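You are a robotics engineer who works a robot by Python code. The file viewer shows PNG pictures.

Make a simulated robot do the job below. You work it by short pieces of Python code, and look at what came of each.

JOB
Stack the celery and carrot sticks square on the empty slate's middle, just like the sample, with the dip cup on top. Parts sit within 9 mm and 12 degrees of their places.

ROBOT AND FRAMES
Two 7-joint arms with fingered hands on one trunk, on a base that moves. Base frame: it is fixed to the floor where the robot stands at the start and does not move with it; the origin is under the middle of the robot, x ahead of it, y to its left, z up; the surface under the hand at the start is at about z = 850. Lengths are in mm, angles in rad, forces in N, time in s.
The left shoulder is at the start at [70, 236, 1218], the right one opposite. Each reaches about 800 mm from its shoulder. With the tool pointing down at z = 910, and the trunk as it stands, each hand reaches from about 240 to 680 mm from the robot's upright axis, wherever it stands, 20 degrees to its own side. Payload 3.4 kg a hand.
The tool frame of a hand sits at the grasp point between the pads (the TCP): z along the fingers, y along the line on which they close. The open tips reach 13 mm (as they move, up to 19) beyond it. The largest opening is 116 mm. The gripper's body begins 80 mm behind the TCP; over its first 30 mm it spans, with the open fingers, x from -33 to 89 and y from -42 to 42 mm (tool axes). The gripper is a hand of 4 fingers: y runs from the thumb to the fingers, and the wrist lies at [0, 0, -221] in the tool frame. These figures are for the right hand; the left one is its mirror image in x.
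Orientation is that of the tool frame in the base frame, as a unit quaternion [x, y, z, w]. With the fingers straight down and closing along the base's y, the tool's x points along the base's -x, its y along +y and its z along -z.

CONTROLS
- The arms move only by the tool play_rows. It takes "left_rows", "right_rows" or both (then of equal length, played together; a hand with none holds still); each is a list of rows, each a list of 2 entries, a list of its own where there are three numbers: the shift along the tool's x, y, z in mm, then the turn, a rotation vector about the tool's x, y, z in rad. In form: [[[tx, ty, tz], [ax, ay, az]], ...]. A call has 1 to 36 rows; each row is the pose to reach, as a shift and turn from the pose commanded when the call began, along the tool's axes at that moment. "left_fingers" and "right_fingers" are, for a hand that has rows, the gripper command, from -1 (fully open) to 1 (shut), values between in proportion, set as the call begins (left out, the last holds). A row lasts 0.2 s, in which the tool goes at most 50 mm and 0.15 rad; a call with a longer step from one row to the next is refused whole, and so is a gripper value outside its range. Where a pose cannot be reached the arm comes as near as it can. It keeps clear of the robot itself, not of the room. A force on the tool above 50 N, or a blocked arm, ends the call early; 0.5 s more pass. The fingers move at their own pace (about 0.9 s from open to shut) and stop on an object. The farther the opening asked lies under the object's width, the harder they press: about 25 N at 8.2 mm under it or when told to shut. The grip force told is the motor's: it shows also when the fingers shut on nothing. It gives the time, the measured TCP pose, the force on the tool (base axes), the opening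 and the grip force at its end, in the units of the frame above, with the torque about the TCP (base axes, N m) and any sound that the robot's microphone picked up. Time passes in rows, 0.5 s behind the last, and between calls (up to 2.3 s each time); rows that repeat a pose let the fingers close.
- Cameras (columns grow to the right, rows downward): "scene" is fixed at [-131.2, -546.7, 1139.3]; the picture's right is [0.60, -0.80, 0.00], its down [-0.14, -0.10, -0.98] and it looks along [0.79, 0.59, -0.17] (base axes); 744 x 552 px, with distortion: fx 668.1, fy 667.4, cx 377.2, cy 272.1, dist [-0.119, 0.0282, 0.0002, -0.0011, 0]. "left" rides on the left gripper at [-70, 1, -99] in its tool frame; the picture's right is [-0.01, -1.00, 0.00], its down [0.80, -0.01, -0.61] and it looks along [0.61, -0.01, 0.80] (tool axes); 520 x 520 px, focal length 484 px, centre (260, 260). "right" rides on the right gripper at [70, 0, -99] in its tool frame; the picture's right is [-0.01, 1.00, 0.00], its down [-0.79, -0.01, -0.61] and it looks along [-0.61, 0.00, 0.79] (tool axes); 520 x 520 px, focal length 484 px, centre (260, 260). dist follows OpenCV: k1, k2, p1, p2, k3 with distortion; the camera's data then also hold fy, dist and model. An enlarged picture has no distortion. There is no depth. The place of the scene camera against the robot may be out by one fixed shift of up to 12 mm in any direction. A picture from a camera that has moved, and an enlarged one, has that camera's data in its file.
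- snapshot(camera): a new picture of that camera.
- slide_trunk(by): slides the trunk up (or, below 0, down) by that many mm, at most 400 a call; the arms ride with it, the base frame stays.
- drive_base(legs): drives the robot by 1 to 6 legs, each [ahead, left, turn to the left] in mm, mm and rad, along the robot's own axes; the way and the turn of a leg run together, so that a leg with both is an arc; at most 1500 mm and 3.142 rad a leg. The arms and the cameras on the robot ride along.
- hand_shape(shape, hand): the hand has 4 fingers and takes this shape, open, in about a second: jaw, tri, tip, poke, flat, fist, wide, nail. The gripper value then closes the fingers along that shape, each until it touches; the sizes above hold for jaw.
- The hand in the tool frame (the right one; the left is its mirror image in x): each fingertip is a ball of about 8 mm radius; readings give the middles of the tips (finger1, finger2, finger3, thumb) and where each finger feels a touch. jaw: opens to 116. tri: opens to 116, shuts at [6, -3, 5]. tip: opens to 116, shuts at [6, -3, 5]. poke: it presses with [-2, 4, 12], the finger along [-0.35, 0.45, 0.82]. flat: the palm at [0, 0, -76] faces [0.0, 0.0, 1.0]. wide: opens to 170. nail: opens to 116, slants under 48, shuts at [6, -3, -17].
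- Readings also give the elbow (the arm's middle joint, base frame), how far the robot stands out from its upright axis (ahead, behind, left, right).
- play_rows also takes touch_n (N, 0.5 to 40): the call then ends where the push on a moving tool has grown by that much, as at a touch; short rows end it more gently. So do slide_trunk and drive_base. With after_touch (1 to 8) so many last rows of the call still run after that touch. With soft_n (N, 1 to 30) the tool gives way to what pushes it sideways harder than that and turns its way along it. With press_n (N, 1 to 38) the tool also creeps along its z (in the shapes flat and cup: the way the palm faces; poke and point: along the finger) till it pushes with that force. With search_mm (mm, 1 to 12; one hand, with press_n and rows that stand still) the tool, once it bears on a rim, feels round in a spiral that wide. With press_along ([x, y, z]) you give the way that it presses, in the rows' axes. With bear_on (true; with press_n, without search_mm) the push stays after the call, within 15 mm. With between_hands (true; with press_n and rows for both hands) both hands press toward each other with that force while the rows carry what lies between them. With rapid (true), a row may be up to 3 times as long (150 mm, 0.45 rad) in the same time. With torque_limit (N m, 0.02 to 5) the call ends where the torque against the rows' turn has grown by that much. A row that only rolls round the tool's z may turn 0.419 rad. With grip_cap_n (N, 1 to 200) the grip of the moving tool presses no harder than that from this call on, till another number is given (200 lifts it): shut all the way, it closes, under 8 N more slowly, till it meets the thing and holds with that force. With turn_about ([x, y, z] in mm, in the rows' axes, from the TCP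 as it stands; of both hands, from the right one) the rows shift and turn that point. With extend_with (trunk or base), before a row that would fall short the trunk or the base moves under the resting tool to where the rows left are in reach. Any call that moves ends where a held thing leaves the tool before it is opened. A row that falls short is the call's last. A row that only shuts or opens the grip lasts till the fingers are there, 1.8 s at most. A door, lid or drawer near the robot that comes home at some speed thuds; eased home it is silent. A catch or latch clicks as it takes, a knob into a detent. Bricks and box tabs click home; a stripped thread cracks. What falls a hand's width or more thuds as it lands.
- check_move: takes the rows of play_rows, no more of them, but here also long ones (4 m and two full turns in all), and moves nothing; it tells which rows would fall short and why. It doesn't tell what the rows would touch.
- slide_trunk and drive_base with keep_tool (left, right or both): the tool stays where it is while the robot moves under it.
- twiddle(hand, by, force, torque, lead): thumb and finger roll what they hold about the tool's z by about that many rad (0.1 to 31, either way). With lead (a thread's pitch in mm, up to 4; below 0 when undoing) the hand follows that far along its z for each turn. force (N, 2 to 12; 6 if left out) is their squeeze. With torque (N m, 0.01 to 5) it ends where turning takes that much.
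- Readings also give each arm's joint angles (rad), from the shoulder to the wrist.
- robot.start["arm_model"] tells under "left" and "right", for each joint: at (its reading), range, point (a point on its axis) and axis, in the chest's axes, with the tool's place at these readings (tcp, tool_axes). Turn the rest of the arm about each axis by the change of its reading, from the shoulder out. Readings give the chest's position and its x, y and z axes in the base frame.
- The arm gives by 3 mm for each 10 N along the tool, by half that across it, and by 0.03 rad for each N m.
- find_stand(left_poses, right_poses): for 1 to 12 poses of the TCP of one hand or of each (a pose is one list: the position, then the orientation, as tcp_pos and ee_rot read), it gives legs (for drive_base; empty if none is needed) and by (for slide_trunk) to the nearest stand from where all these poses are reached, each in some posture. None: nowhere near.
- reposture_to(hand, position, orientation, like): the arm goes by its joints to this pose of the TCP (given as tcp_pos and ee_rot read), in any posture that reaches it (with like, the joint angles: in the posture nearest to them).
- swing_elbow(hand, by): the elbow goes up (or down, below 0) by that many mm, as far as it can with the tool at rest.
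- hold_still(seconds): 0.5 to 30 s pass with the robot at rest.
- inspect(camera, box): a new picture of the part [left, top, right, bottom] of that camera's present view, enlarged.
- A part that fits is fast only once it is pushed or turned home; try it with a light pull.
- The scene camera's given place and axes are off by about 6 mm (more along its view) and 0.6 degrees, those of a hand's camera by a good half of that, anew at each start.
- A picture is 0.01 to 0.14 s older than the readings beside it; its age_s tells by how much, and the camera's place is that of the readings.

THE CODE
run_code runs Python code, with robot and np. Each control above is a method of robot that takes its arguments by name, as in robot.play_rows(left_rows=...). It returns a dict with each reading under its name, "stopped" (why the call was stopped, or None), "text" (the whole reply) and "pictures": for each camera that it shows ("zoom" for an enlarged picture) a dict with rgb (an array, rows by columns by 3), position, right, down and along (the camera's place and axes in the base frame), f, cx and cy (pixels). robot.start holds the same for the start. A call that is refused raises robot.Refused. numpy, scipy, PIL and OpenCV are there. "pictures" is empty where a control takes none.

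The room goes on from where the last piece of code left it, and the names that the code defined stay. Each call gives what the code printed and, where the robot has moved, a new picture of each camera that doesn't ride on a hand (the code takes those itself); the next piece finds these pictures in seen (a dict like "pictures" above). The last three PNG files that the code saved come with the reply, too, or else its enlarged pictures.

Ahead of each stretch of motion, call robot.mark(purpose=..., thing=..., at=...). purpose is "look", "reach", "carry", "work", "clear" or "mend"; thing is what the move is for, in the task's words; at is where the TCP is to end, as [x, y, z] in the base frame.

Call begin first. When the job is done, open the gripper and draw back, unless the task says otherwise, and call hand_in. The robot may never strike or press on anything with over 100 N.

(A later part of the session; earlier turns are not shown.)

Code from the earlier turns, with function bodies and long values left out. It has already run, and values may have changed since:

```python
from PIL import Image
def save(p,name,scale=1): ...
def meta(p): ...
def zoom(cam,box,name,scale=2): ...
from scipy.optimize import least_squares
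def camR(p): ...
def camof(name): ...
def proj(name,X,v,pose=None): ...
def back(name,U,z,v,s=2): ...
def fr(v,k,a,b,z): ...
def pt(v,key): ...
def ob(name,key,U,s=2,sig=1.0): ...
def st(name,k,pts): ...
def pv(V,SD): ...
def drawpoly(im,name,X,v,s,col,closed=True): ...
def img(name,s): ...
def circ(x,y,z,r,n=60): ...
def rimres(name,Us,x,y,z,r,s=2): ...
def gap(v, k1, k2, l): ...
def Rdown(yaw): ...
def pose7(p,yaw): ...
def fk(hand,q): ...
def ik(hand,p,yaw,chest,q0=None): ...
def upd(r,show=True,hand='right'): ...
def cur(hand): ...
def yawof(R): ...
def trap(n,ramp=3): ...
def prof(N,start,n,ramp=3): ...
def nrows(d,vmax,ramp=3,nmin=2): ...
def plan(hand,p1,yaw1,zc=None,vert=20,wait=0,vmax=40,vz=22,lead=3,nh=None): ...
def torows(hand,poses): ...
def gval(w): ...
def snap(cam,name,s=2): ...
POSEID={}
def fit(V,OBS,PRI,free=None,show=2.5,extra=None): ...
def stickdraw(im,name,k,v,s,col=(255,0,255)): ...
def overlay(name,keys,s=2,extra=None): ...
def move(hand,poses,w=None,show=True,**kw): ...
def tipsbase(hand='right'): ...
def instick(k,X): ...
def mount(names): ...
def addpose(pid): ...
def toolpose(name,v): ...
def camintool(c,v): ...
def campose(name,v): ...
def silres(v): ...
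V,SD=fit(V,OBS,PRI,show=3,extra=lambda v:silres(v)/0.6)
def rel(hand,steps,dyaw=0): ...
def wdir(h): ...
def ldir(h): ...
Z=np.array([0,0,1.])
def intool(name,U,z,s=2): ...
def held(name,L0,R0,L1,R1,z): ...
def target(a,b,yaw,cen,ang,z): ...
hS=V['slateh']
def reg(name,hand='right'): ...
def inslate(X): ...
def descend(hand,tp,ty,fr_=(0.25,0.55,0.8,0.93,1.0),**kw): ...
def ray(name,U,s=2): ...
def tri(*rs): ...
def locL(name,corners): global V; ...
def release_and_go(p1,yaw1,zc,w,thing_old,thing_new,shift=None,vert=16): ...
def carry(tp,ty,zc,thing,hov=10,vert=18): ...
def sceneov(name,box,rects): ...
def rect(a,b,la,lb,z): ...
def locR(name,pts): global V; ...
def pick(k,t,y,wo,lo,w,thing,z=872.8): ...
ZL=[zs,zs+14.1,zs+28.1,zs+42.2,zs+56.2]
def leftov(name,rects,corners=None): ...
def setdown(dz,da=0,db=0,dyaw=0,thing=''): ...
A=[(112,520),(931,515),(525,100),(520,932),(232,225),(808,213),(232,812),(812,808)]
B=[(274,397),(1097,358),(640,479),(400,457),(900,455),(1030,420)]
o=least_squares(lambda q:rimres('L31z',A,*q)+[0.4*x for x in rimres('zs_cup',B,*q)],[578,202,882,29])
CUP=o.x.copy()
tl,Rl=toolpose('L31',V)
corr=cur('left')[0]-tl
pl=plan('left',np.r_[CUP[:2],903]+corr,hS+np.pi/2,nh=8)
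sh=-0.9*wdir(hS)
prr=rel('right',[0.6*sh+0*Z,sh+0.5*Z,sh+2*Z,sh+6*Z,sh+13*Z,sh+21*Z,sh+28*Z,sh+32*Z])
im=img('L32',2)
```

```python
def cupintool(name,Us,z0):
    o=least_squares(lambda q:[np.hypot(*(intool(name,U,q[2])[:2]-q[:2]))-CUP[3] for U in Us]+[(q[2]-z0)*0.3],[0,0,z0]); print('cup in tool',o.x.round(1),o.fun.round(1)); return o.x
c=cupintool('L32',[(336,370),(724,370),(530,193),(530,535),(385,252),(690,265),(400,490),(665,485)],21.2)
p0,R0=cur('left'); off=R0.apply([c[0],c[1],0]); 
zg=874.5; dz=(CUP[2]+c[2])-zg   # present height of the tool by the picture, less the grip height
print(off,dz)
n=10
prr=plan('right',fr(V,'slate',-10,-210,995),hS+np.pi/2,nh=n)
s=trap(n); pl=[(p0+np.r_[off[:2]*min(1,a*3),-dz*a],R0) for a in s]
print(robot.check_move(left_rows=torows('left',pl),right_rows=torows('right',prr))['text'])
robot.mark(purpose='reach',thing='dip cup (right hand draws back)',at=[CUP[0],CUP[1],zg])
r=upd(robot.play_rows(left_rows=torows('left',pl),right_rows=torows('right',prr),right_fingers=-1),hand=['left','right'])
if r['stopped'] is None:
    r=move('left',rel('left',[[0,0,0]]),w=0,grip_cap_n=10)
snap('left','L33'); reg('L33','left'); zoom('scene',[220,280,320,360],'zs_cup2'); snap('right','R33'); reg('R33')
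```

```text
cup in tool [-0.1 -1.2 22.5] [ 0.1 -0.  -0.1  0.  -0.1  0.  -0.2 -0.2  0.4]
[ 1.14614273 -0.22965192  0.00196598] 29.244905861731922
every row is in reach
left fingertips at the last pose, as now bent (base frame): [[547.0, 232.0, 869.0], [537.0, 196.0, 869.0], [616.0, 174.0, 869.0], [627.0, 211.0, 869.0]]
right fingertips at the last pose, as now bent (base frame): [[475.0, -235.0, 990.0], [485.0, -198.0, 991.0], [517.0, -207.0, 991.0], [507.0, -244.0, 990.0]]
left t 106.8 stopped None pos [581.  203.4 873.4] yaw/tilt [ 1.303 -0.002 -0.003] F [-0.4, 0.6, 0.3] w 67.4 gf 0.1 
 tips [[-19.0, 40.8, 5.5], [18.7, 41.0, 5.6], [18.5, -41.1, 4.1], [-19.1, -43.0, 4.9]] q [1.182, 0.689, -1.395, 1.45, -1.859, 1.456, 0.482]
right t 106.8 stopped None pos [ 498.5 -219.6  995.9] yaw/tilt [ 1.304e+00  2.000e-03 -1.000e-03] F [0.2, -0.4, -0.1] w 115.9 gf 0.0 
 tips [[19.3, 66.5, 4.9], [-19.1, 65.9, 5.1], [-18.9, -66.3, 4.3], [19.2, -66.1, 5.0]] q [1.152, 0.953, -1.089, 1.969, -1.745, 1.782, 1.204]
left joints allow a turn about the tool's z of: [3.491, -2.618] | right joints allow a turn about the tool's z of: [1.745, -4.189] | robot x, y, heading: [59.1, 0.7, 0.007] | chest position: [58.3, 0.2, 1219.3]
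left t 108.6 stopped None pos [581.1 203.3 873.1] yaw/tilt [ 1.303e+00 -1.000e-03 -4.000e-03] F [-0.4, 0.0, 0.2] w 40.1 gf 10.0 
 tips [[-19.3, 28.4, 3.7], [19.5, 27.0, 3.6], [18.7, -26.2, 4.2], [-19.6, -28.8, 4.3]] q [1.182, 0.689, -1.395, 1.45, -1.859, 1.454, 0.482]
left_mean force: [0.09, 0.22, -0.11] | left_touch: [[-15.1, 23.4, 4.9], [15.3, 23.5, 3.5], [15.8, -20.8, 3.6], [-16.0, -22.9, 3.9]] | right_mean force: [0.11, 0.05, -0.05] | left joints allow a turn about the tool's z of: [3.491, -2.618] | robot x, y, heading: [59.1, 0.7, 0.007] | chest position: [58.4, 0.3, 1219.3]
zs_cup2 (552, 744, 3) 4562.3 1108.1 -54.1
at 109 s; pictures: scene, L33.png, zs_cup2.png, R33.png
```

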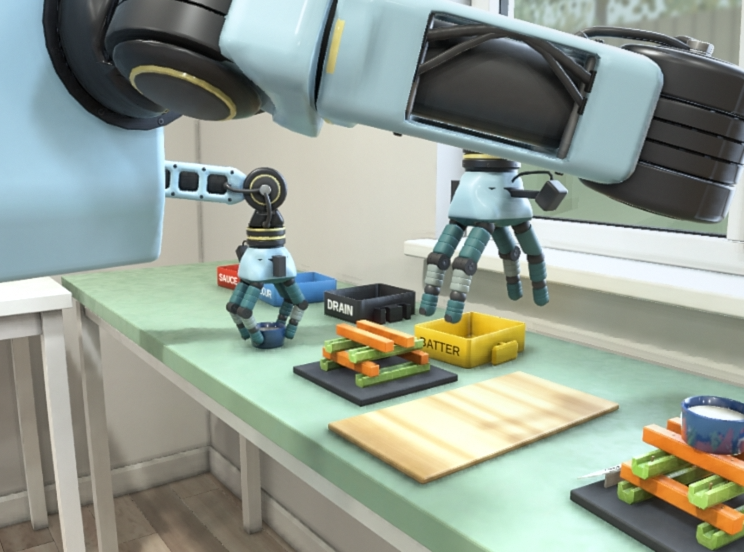

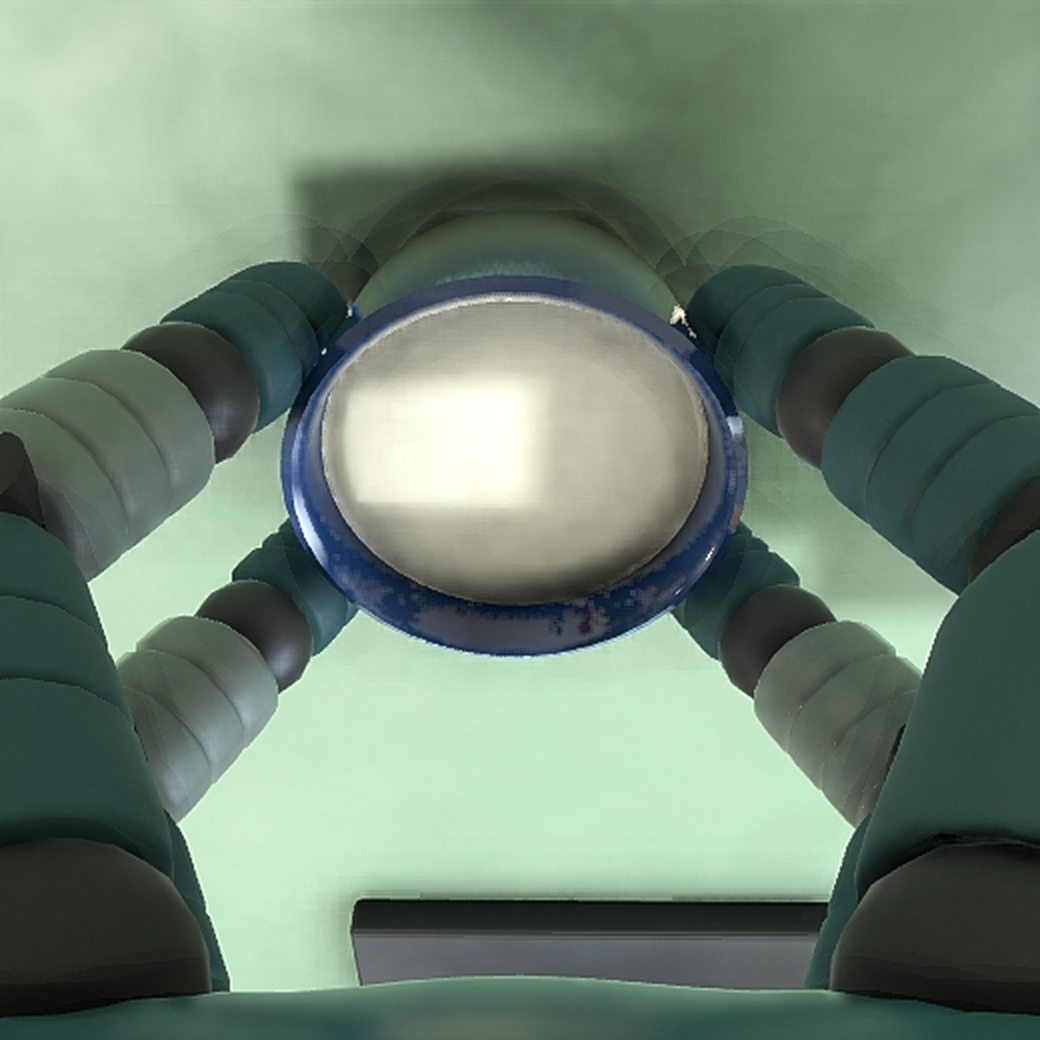

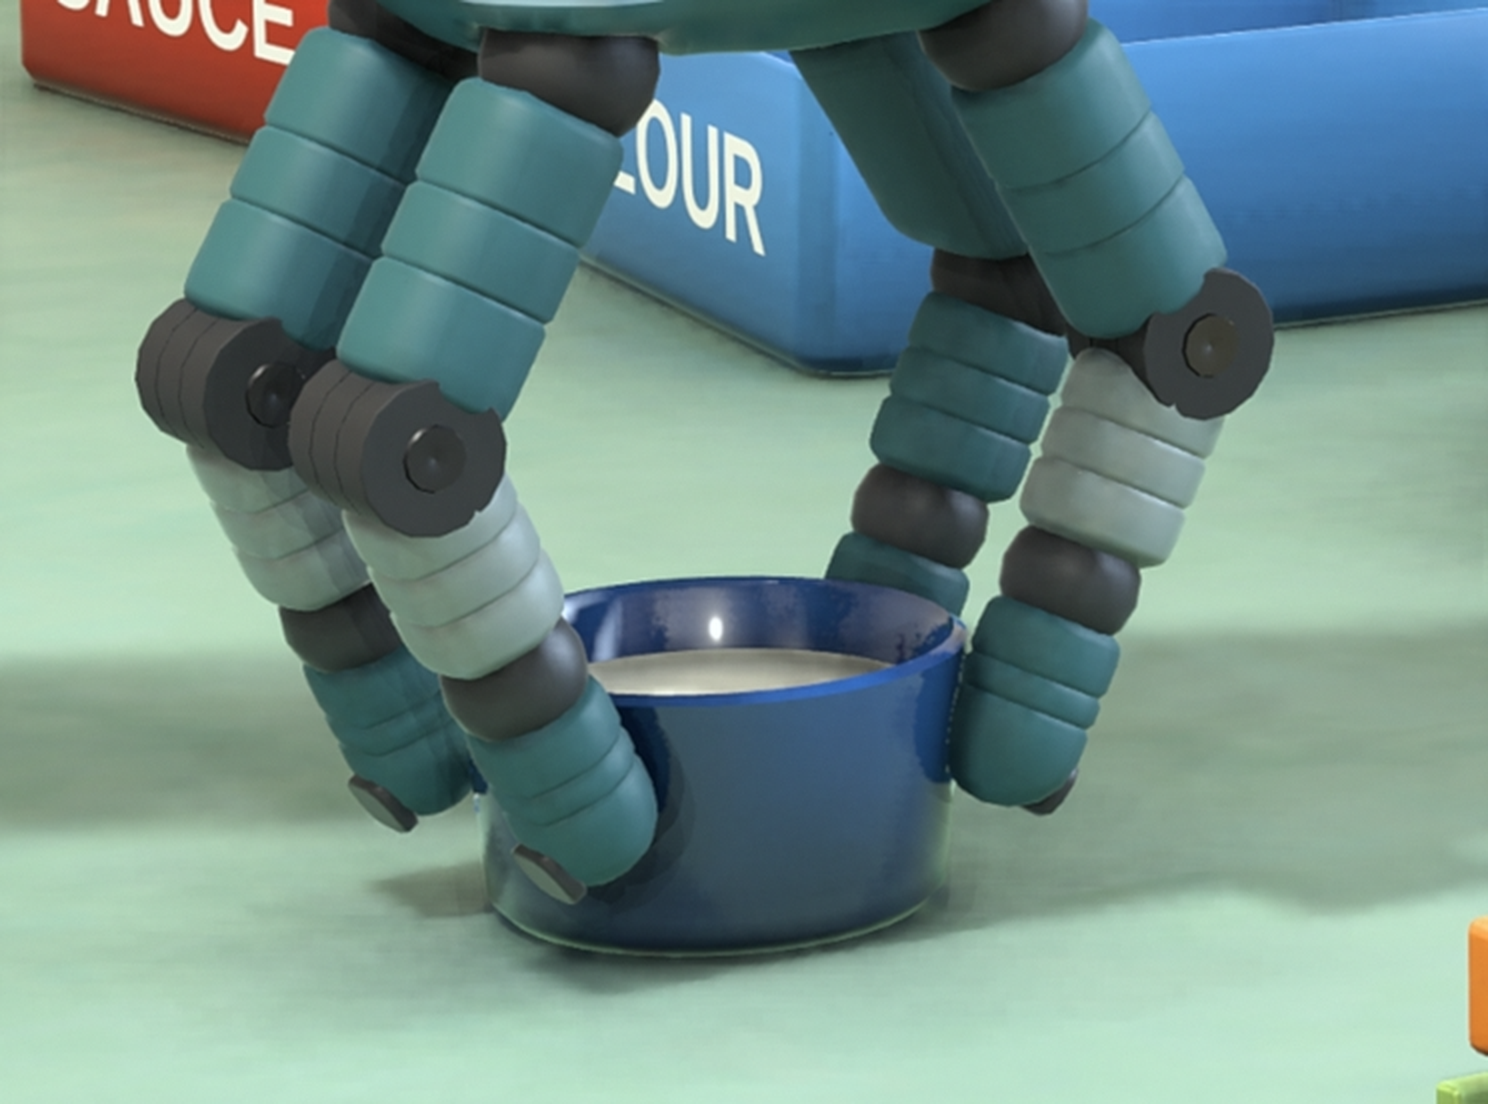

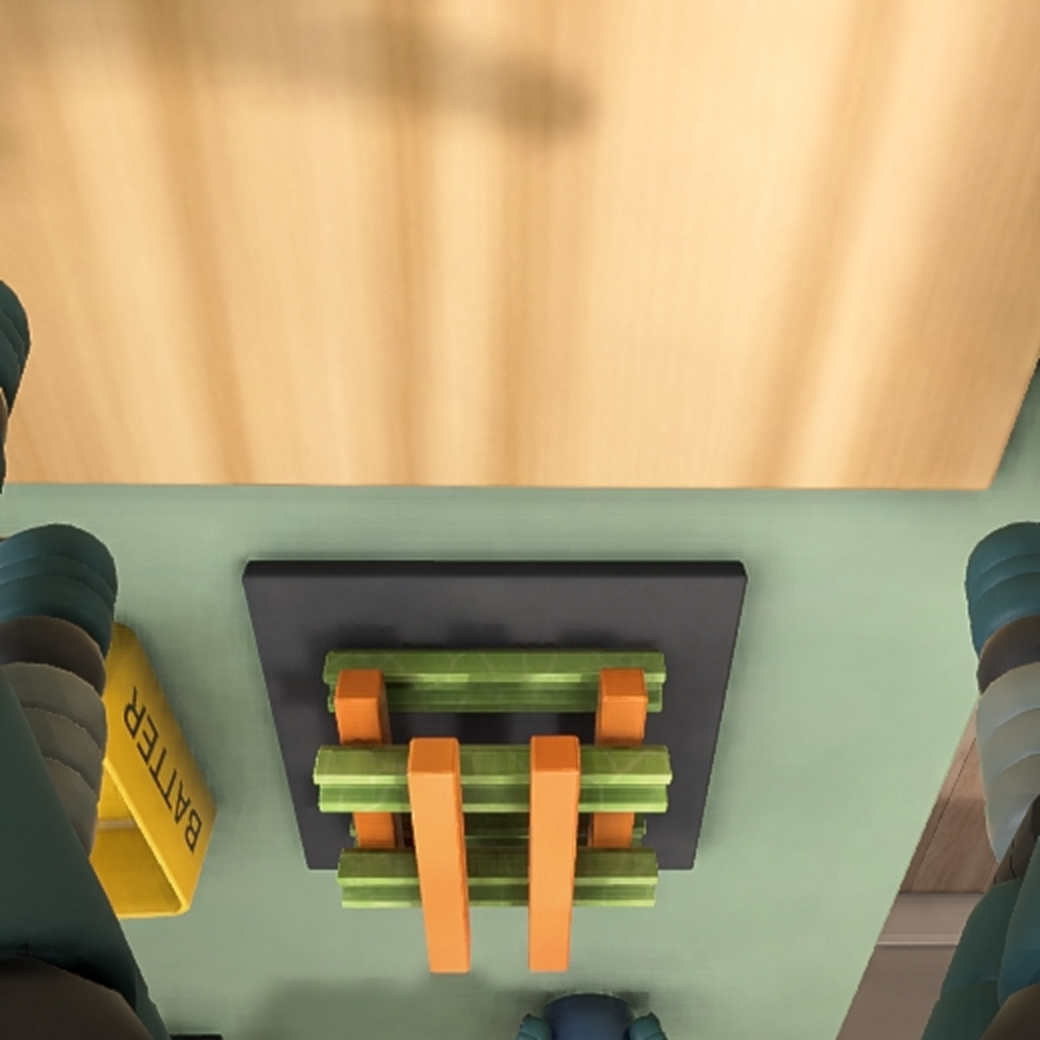

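```python
c=cupintool('L33',[(281,470),(747,470),(520,277),(520,657),(365,313),(670,315),(360,610),(675,608)],-7.5)
yl=hS+np.pi/2
tp=fr(V,'slate',-0.3,0,0)-Rdown(yl).apply([c[0],c[1],0]); tp[2]=ZL[4]+(CUP[2]-V['z0'])+c[2]; print(tp)
pl=plan('left',tp+12*Z,yl,zc=tp[2]+28,vert=30,vmax=28,vz=18)
for p,_ in pl: print(inslate(p)[0],end=' ')
ck=robot.check_move(left_rows=torows('left',pl)); print(ck['text']); assert 'every row' in ck['text']
assert all(p[2]>tp[2]+11 for p,_ in pl if inslate(p)[0][1]<110)
robot.mark(purpose='carry',thing='dip cup',at=tp.tolist())
r=move('left',pl)
snap('left','L34'); reg('L34','left')
zr=cur('left')[0][2]-c[2]; cx,cy,_=fr(V,'slate',-0.3,0,0)
sceneov('zs_h22',[305,280,435,385],[circ(cx,cy,zr,CUP[3])])
zoom('right',[110,260,390,520],'R34'); reg('R34')
```

```text
cup in tool [-1.9  0.9 -7.7] [-0.2 -0.4 -0.5 -0.1  0.3  0.5  0.1  0.2 -0.1]
[562.57361866 -22.97252455 938.58471391]
[-41.6 221.2 878.5] [-41.6 221.2 892.9] [-41.6 221.2 910.9] [-40.5 215.7 928.8] [-37.8 201.2 946.8] [-33.3 177.7 961.2] [-28.2 150.4 966.6] [-23.  123.2 966.6] [-17.9  96.  966.6] [-12.8  68.8 966.6] [ -7.6  41.6 966.6] [ -3.1  18.1 958.6] [-4.000e-01  3.500e+00  9.506e+02] [ 6.000e-01 -1.900e+00  9.506e+02] every row is in reach
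left fingertips at the last pose, as now bent (base frame): [[540.0, 3.0, 946.0], [532.0, -35.0, 946.0], [583.0, -49.0, 946.0], [595.0, -12.0, 946.0]]
left t 112.4 stopped None pos [564.5 -23.8 948.5] yaw/tilt [ 1.304 -0.     0.003] F [0.1, 0.1, -0.6] w 39.9 gf 10.4 
 tips [[-19.3, 28.4, 3.7], [19.5, 27.0, 3.6], [18.7, -26.2, 4.2], [-19.5, -27.1, 3.8]] q [1.344, 0.084, -1.401, 1.192, -1.838, 1.623, 0.815]
left_touch: [[-16.5, 23.0, 3.7], [14.6, 23.4, 4.0], [15.7, -20.5, 3.4], [-15.8, -22.9, 3.5]] | left joints allow a turn about the tool's z of: [3.84, -2.269] | robot x, y, heading: [59.1, 0.7, 0.007] | chest position: [58.9, -0.5, 1220.7]
zs_h22 (552, 744, 3) 3488.4 409.6 -41.4
R34 (520, 520, 3) 899.1 278.6 37.1
at 112 s; pictures: scene, L34.png, zs_h22.png, R34.png
```

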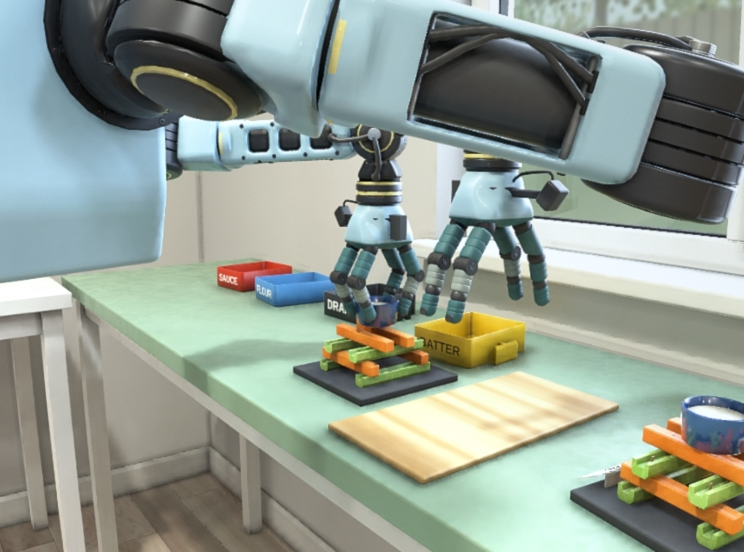

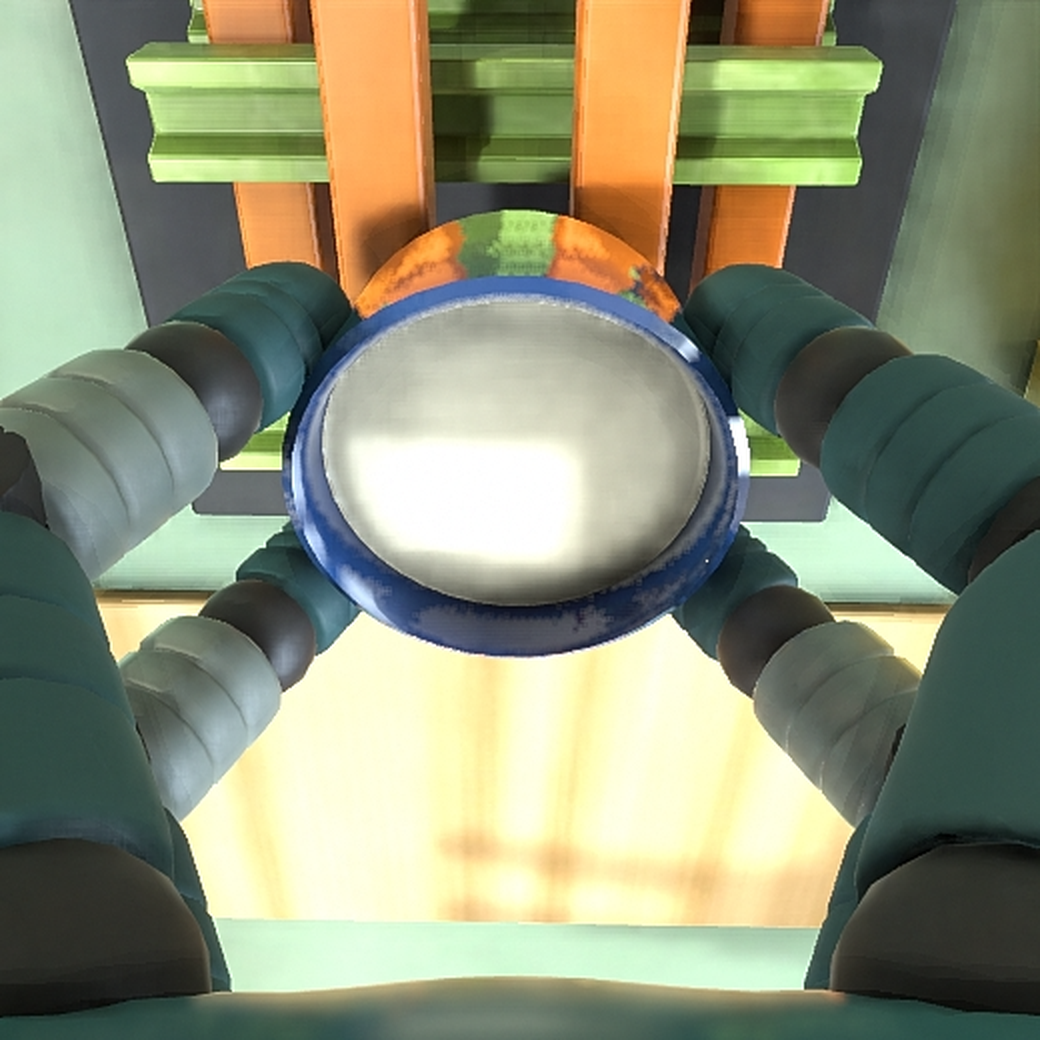

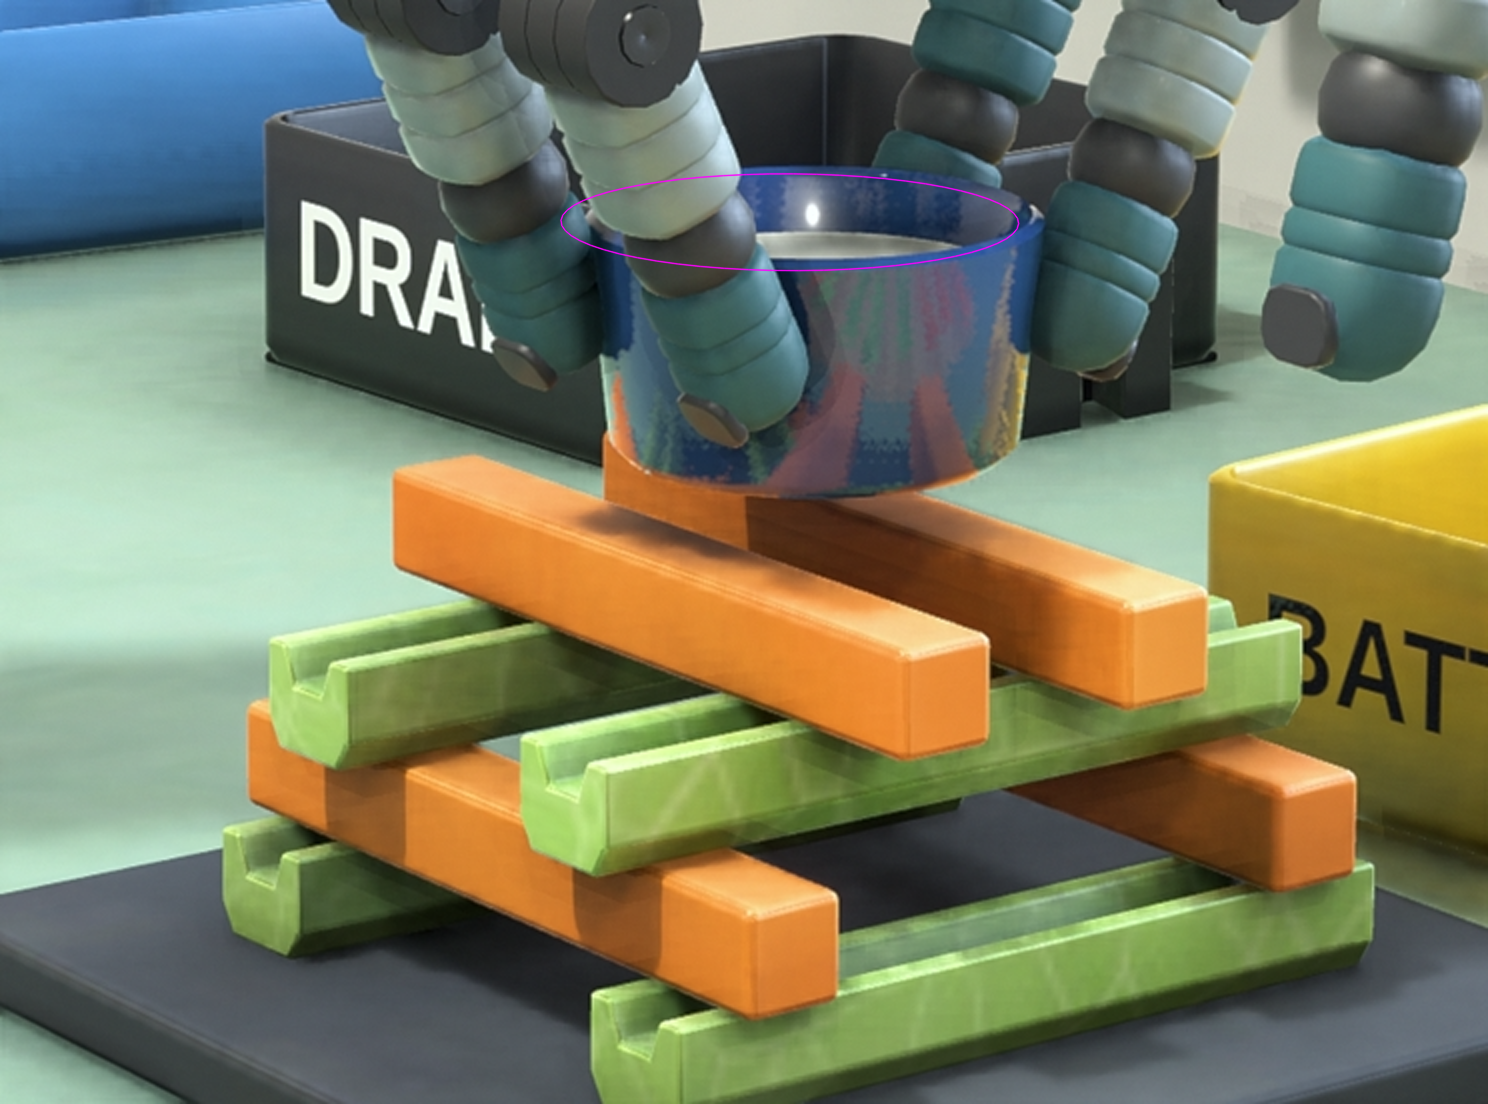

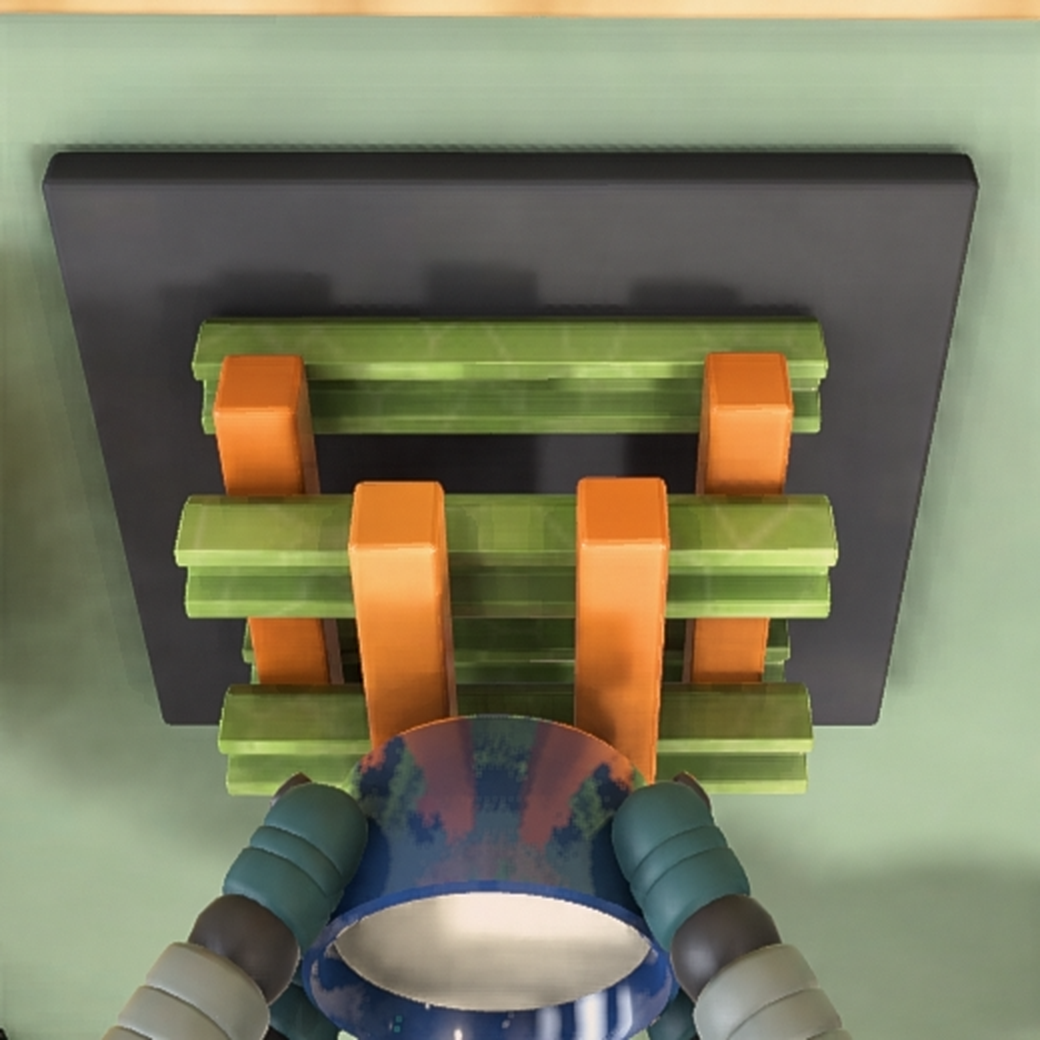

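```python
t,y=locR('R34',{('slate',1,-1,1):(41,186),('slate',-1,-1,1):(980,186),('slate',-1,1,1):(877,725),('slate',1,1,1):(164,724)})
A=[(303,965),(677,965),(490,880),(380,897),(600,895)]
B=[(1045,214),(820,270),(950,256),(1015,238)]
o=least_squares(lambda q:rimres('R34',A,*q,CUP[3])+[0.5*x for x in rimres('zs_h22',B,*q,CUP[3])],[564,-22,956]); print(o.x.round(1),o.fun.round(1))
m=inslate(o.x)[0]; gap_=m[2]-(CUP[2]-V['z0'])-ZL[4]; print(m,'gap',gap_)
assert 7<gap_<14 and abs(m[0])<6 and abs(m[1])<6
d=(-0.3-m[0])*wdir(hS)-m[1]*ldir(hS); dz=gap_+0.5
robot.mark(purpose='carry',thing='dip cup',at=(cur('left')[0]+d-dz*Z).tolist())
r=move('left',rel('left',[d*a-Z*dz*f for a,f in[(0.5,0.2),(1,0.45),(1,0.7),(1,0.85),(1,0.94),(1,1)]]),touch_n=3)
sceneov('zs_h23',[305,280,435,385],[circ(cx,cy,ZL[4]+CUP[2]-V['z0'],CUP[3])]); snap('left','L35')
```

```text
rms 0.35407850707105465
tool [ 496.2 -221.9  995.6] reading [ 496.6 -221.   996.1] yaw 1.308
[563.5 -24.2 956.8] [ 0.1 -0.5  0.1  0.1  0.6  0.1  0.5 -0.8 -0.9]
[  1.9  -2.9 956.8] gap 10.489647791456264
left t 114.0 stopped None pos [561.8 -21.2 940.6] yaw/tilt [ 1.304 -0.     0.003] F [0.2, 1.2, -0.5] w 39.9 gf 10.1 
 tips [[-19.3, 28.4, 3.7], [19.5, 27.0, 3.6], [18.7, -26.2, 4.2], [-19.5, -27.1, 3.8]] q [1.328, 0.103, -1.41, 1.215, -1.847, 1.609, 0.82]
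left_touch: [[-15.9, 23.7, 3.7], [15.6, 23.2, 4.1], [15.9, -20.8, 4.5], [-16.2, -23.3, 4.4]] | left joints allow a turn about the tool's z of: [3.84, -2.269] | robot x, y, heading: [59.1, 0.7, 0.007] | chest position: [58.9, -0.4, 1220.7]
zs_h23 (552, 744, 3) 3488.4 409.6 -41.4
at 114 s; pictures: scene, zs_h23.png, L35.png
```

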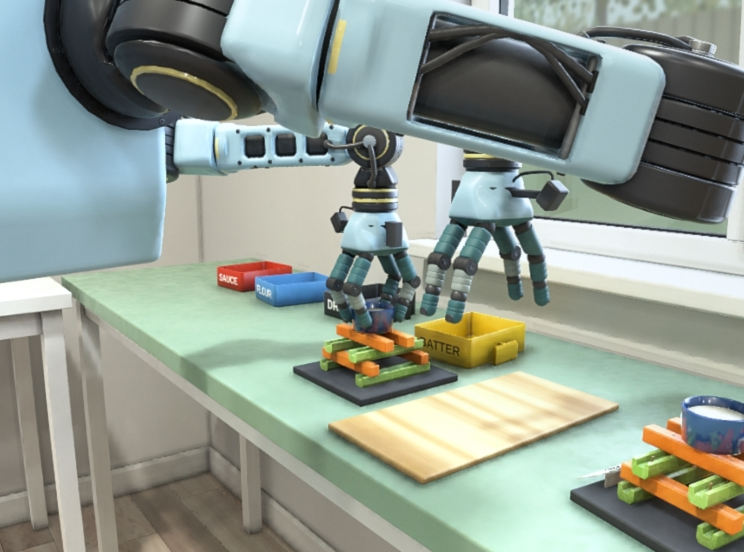

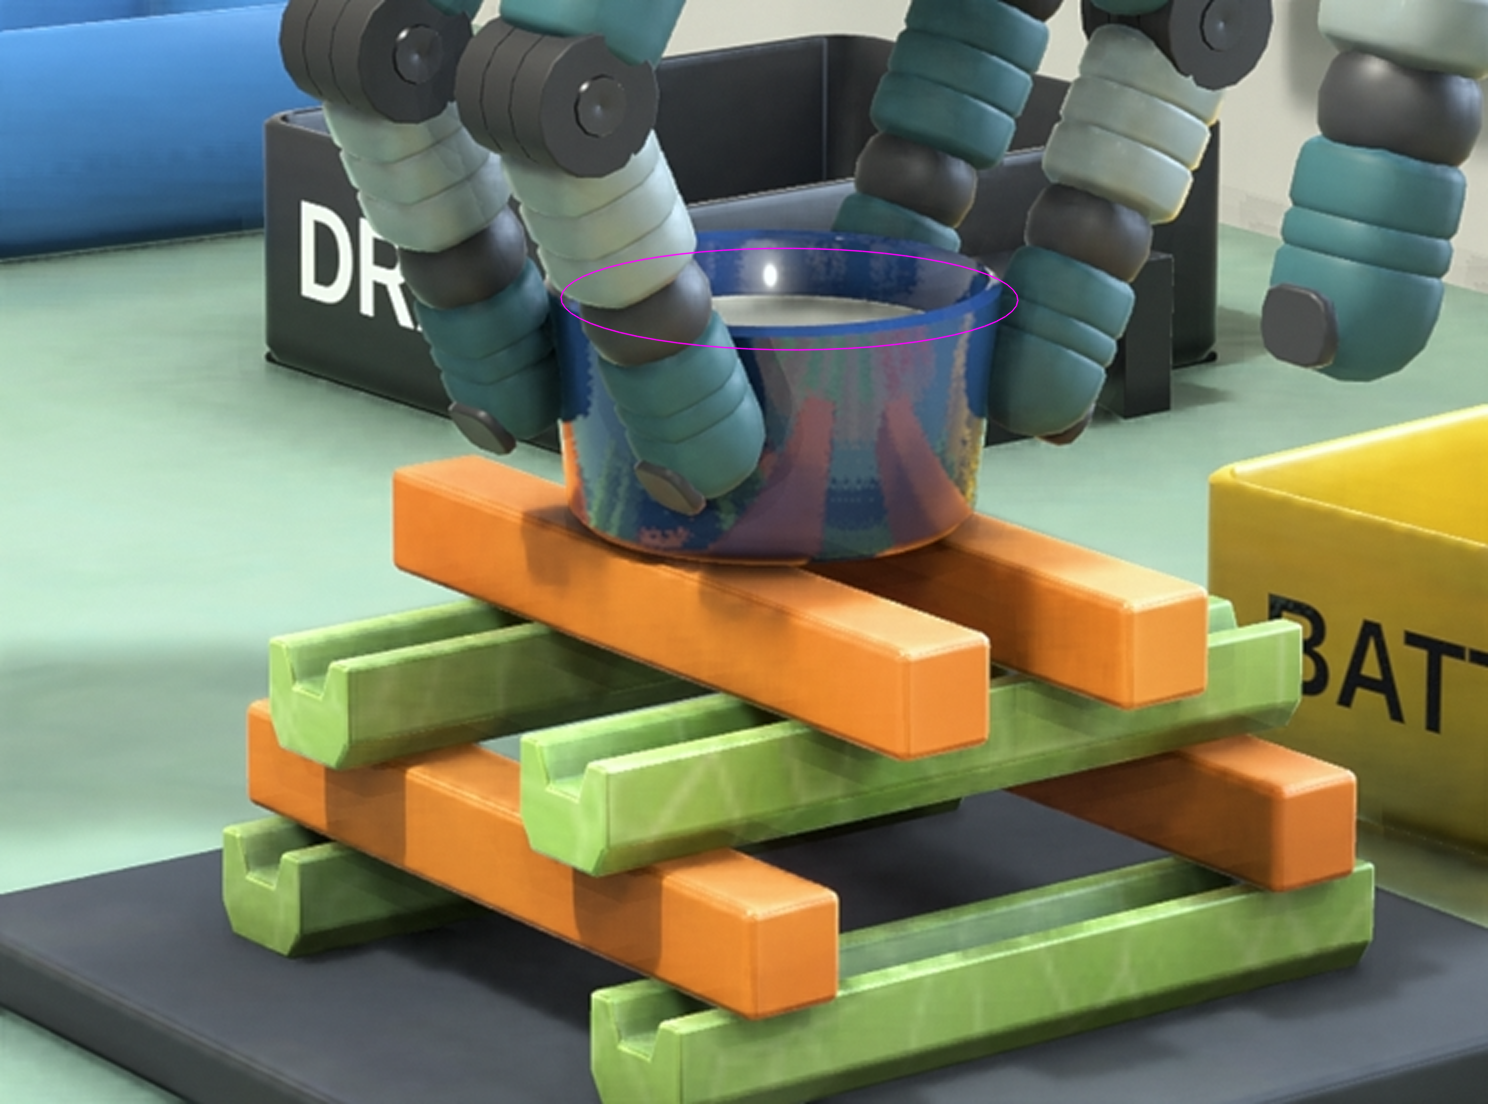

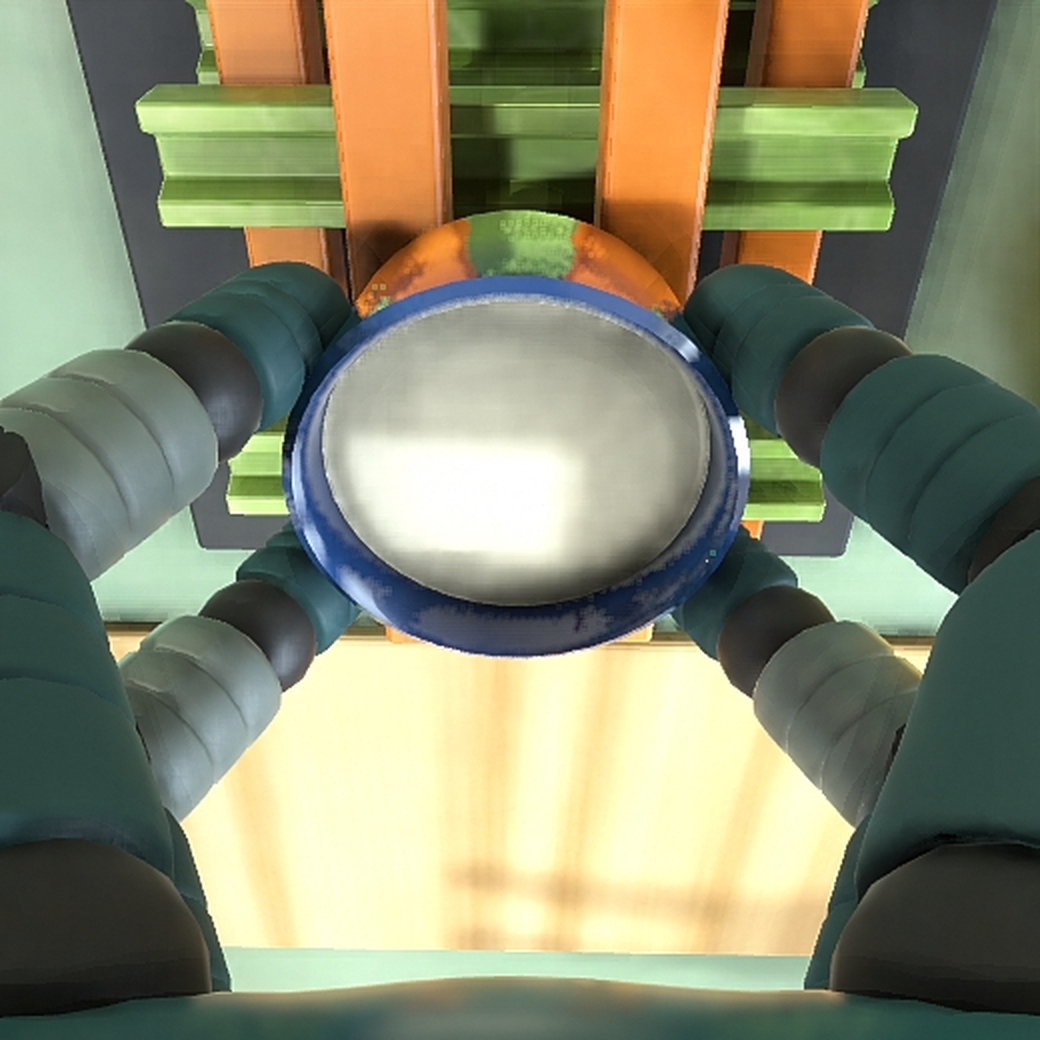

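```python
d=0.6*wdir(hS)-1.0*ldir(hS)
robot.mark(purpose='carry',thing='dip cup',at=(cur('left')[0]+d-2.2*Z).tolist())
r=move('left',rel('left',[d-Z*0.8,d-Z*1.6,d-Z*2.2]),touch_n=2.5)
sceneov('zs_h24',[305,280,435,385],[circ(cx,cy,ZL[4]+CUP[2]-V['z0'],CUP[3])]); snap('left','L36')
```

```text
left t 115.2 stopped stopped in row 3 (left hand): the force on the tool changed by as much as was asked; the commanded pose now lies on the row's line, as far along as the tool got pos [562.2 -21.3 939. ] yaw/tilt [ 1.304 -0.     0.003] F [0.1, 1.0, 0.2] w 39.8 gf 10.2 
 tips [[-19.3, 28.4, 3.7], [19.5, 27.0, 3.6], [18.7, -26.2, 4.2], [-19.5, -27.1, 3.8]] q [1.328, 0.099, -1.412, 1.208, -1.847, 1.609, 0.817]
left_touch: [[-15.8, 23.7, 3.5], [15.3, 22.9, 4.2], [15.8, -22.2, 4.0], [-15.2, -22.6, 4.0]] | left joints allow a turn about the tool's z of: [3.84, -2.269] | robot x, y, heading: [59.1, 0.7, 0.007] | chest position: [58.8, -0.5, 1220.7] | stopped in row 3 (left hand): the force on the tool changed by as much as was asked; the commanded pose now lies on the row's line, as far along as the tool got
zs_h24 (552, 744, 3) 3488.4 409.6 -41.4
at 115 s; pictures: scene, zs_h24.png, L36.png
```

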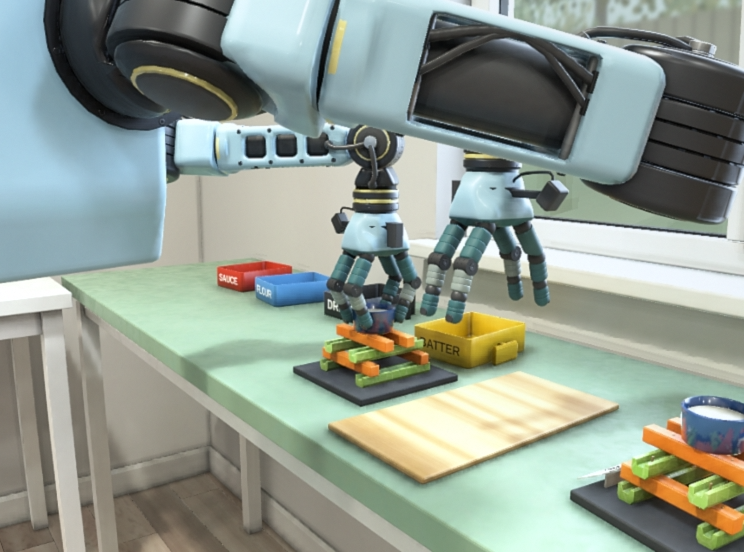

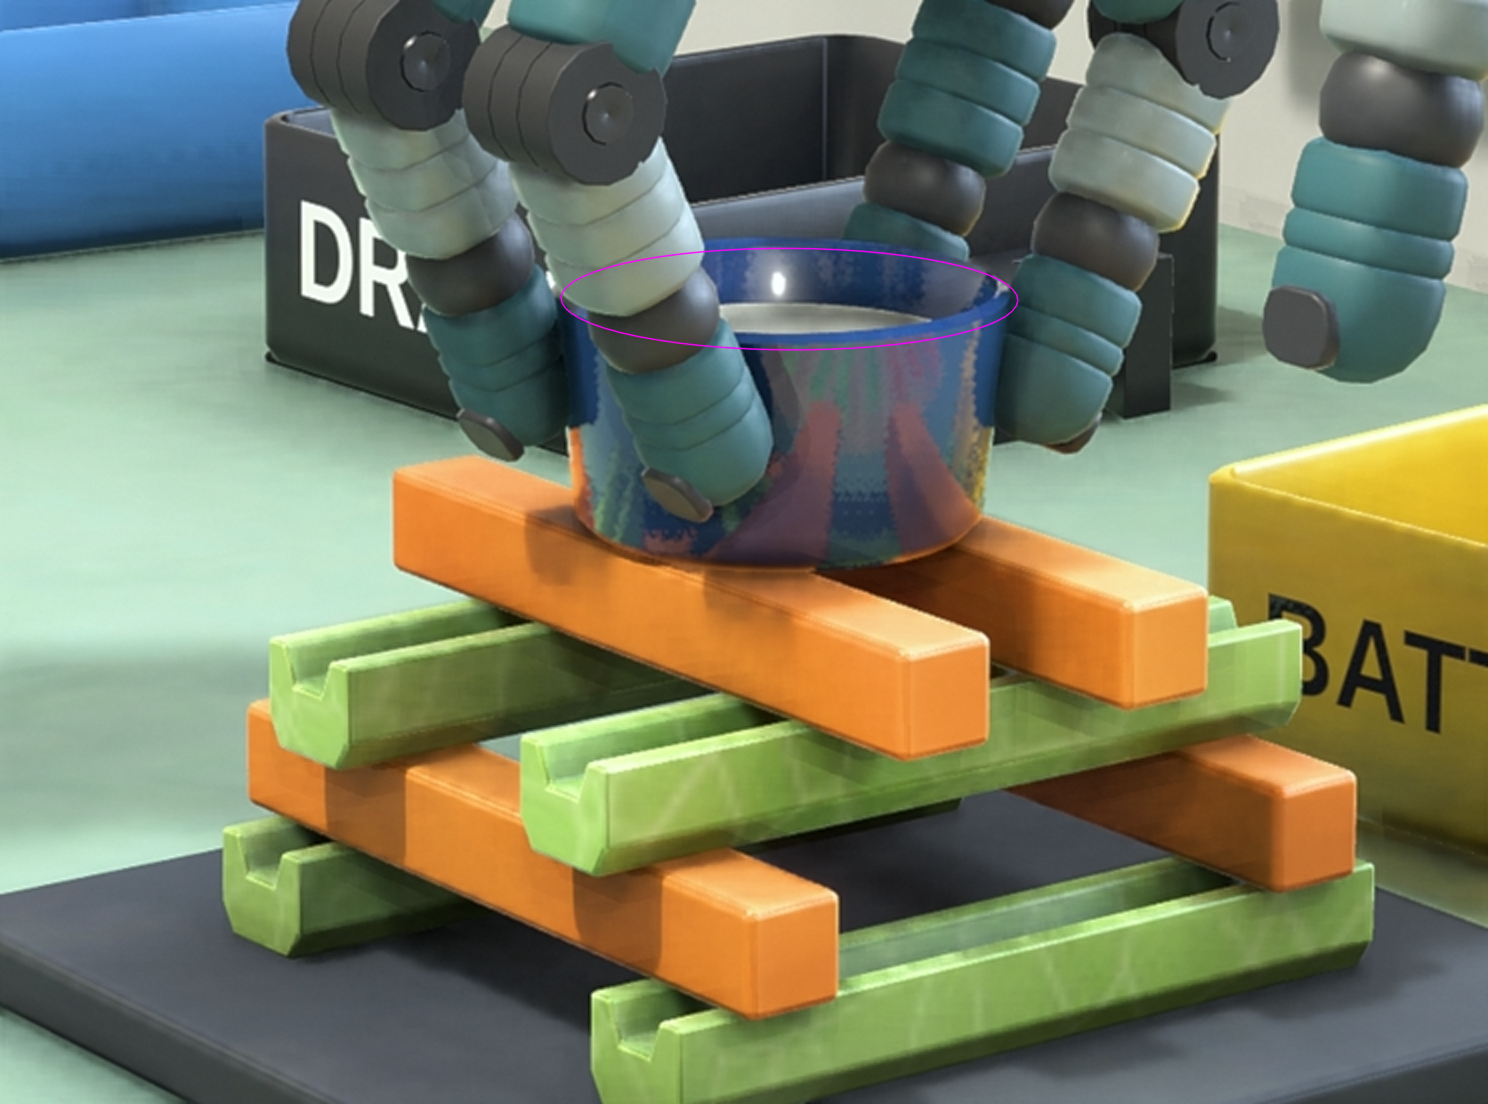

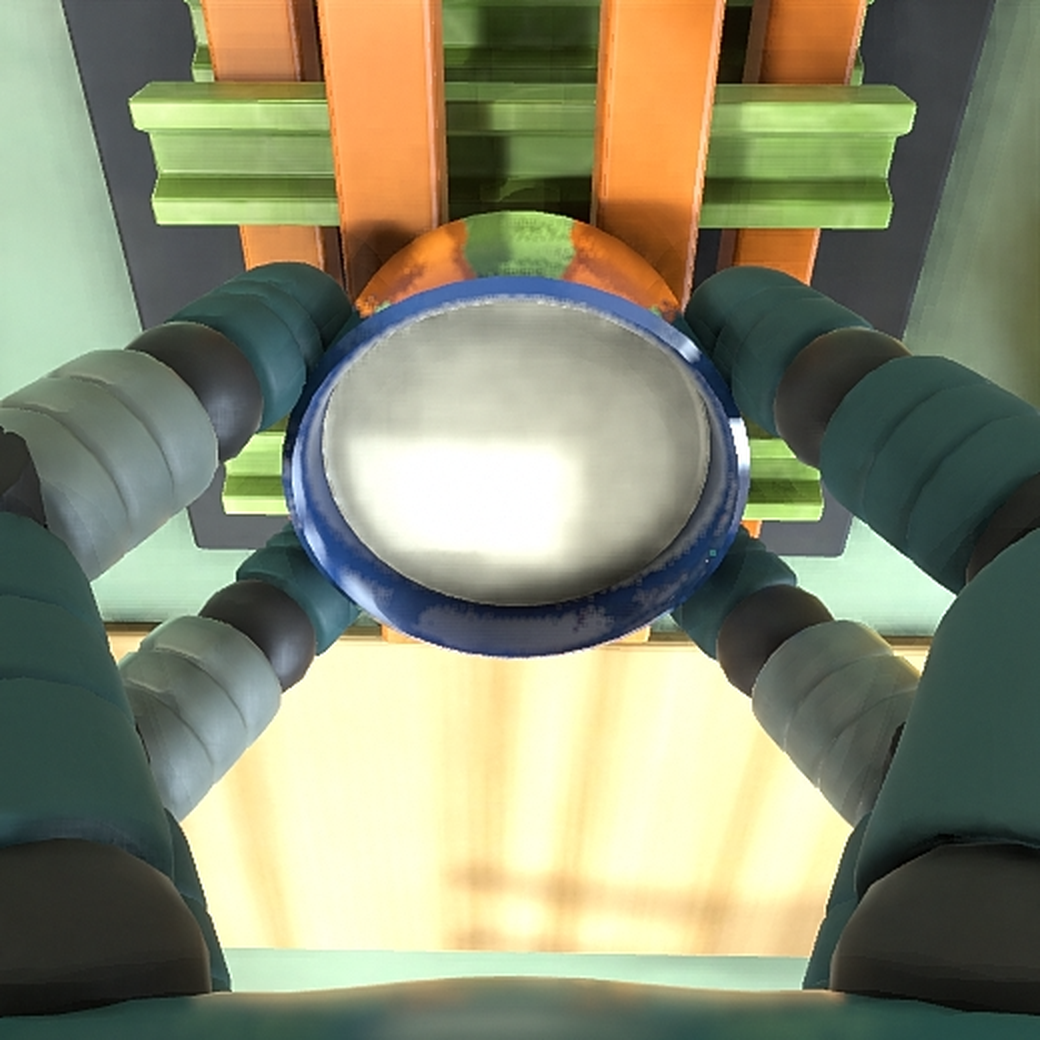

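```python
pe=fr(V,'slate',-20,200,1025)
pl=plan('left',pe,yl,zc=1025,vert=40,wait=2)
ck=robot.check_move(left_rows=torows('left',pl)); assert 'every row' in ck['text'],ck['text']
robot.mark(purpose='clear',thing='dip cup',at=pe.tolist())
r=move('left',pl,w=116)
zoom('scene',[285,280,465,412],'zs_fin')
zoom('left',[130,220,430,520],'Lfin'); reg('Lfin','left')
zoom('right',[110,260,390,520],'Rfin'); reg('Rfin')
```

```text
left t 119.7 stopped None pos [ 597.1  177.2 1027.2] yaw/tilt [ 1.304 -0.     0.003] F [-0.2, -0.1, -0.1] w 114.8 gf 0.1 
 tips [[-18.3, 66.1, 5.0], [18.4, 65.9, 4.8], [19.1, -66.1, 5.3], [-18.9, -64.5, 4.9]] q [1.431, 0.607, -1.279, 1.431, -1.717, 1.765, 0.525]
left joints allow a turn about the tool's z of: [3.491, -2.443] | robot x, y, heading: [59.1, 0.7, 0.007] | chest position: [58.9, 0.0, 1220.4]
zs_fin (552, 744, 3) 2741.9 380.6 -30.1
Lfin (520, 520, 3) 839.1 225.3 69.3
Rfin (520, 520, 3) 899.1 278.6 37.1
at 120 s; pictures: scene, zs_fin.png, Lfin.png, Rfin.png
```

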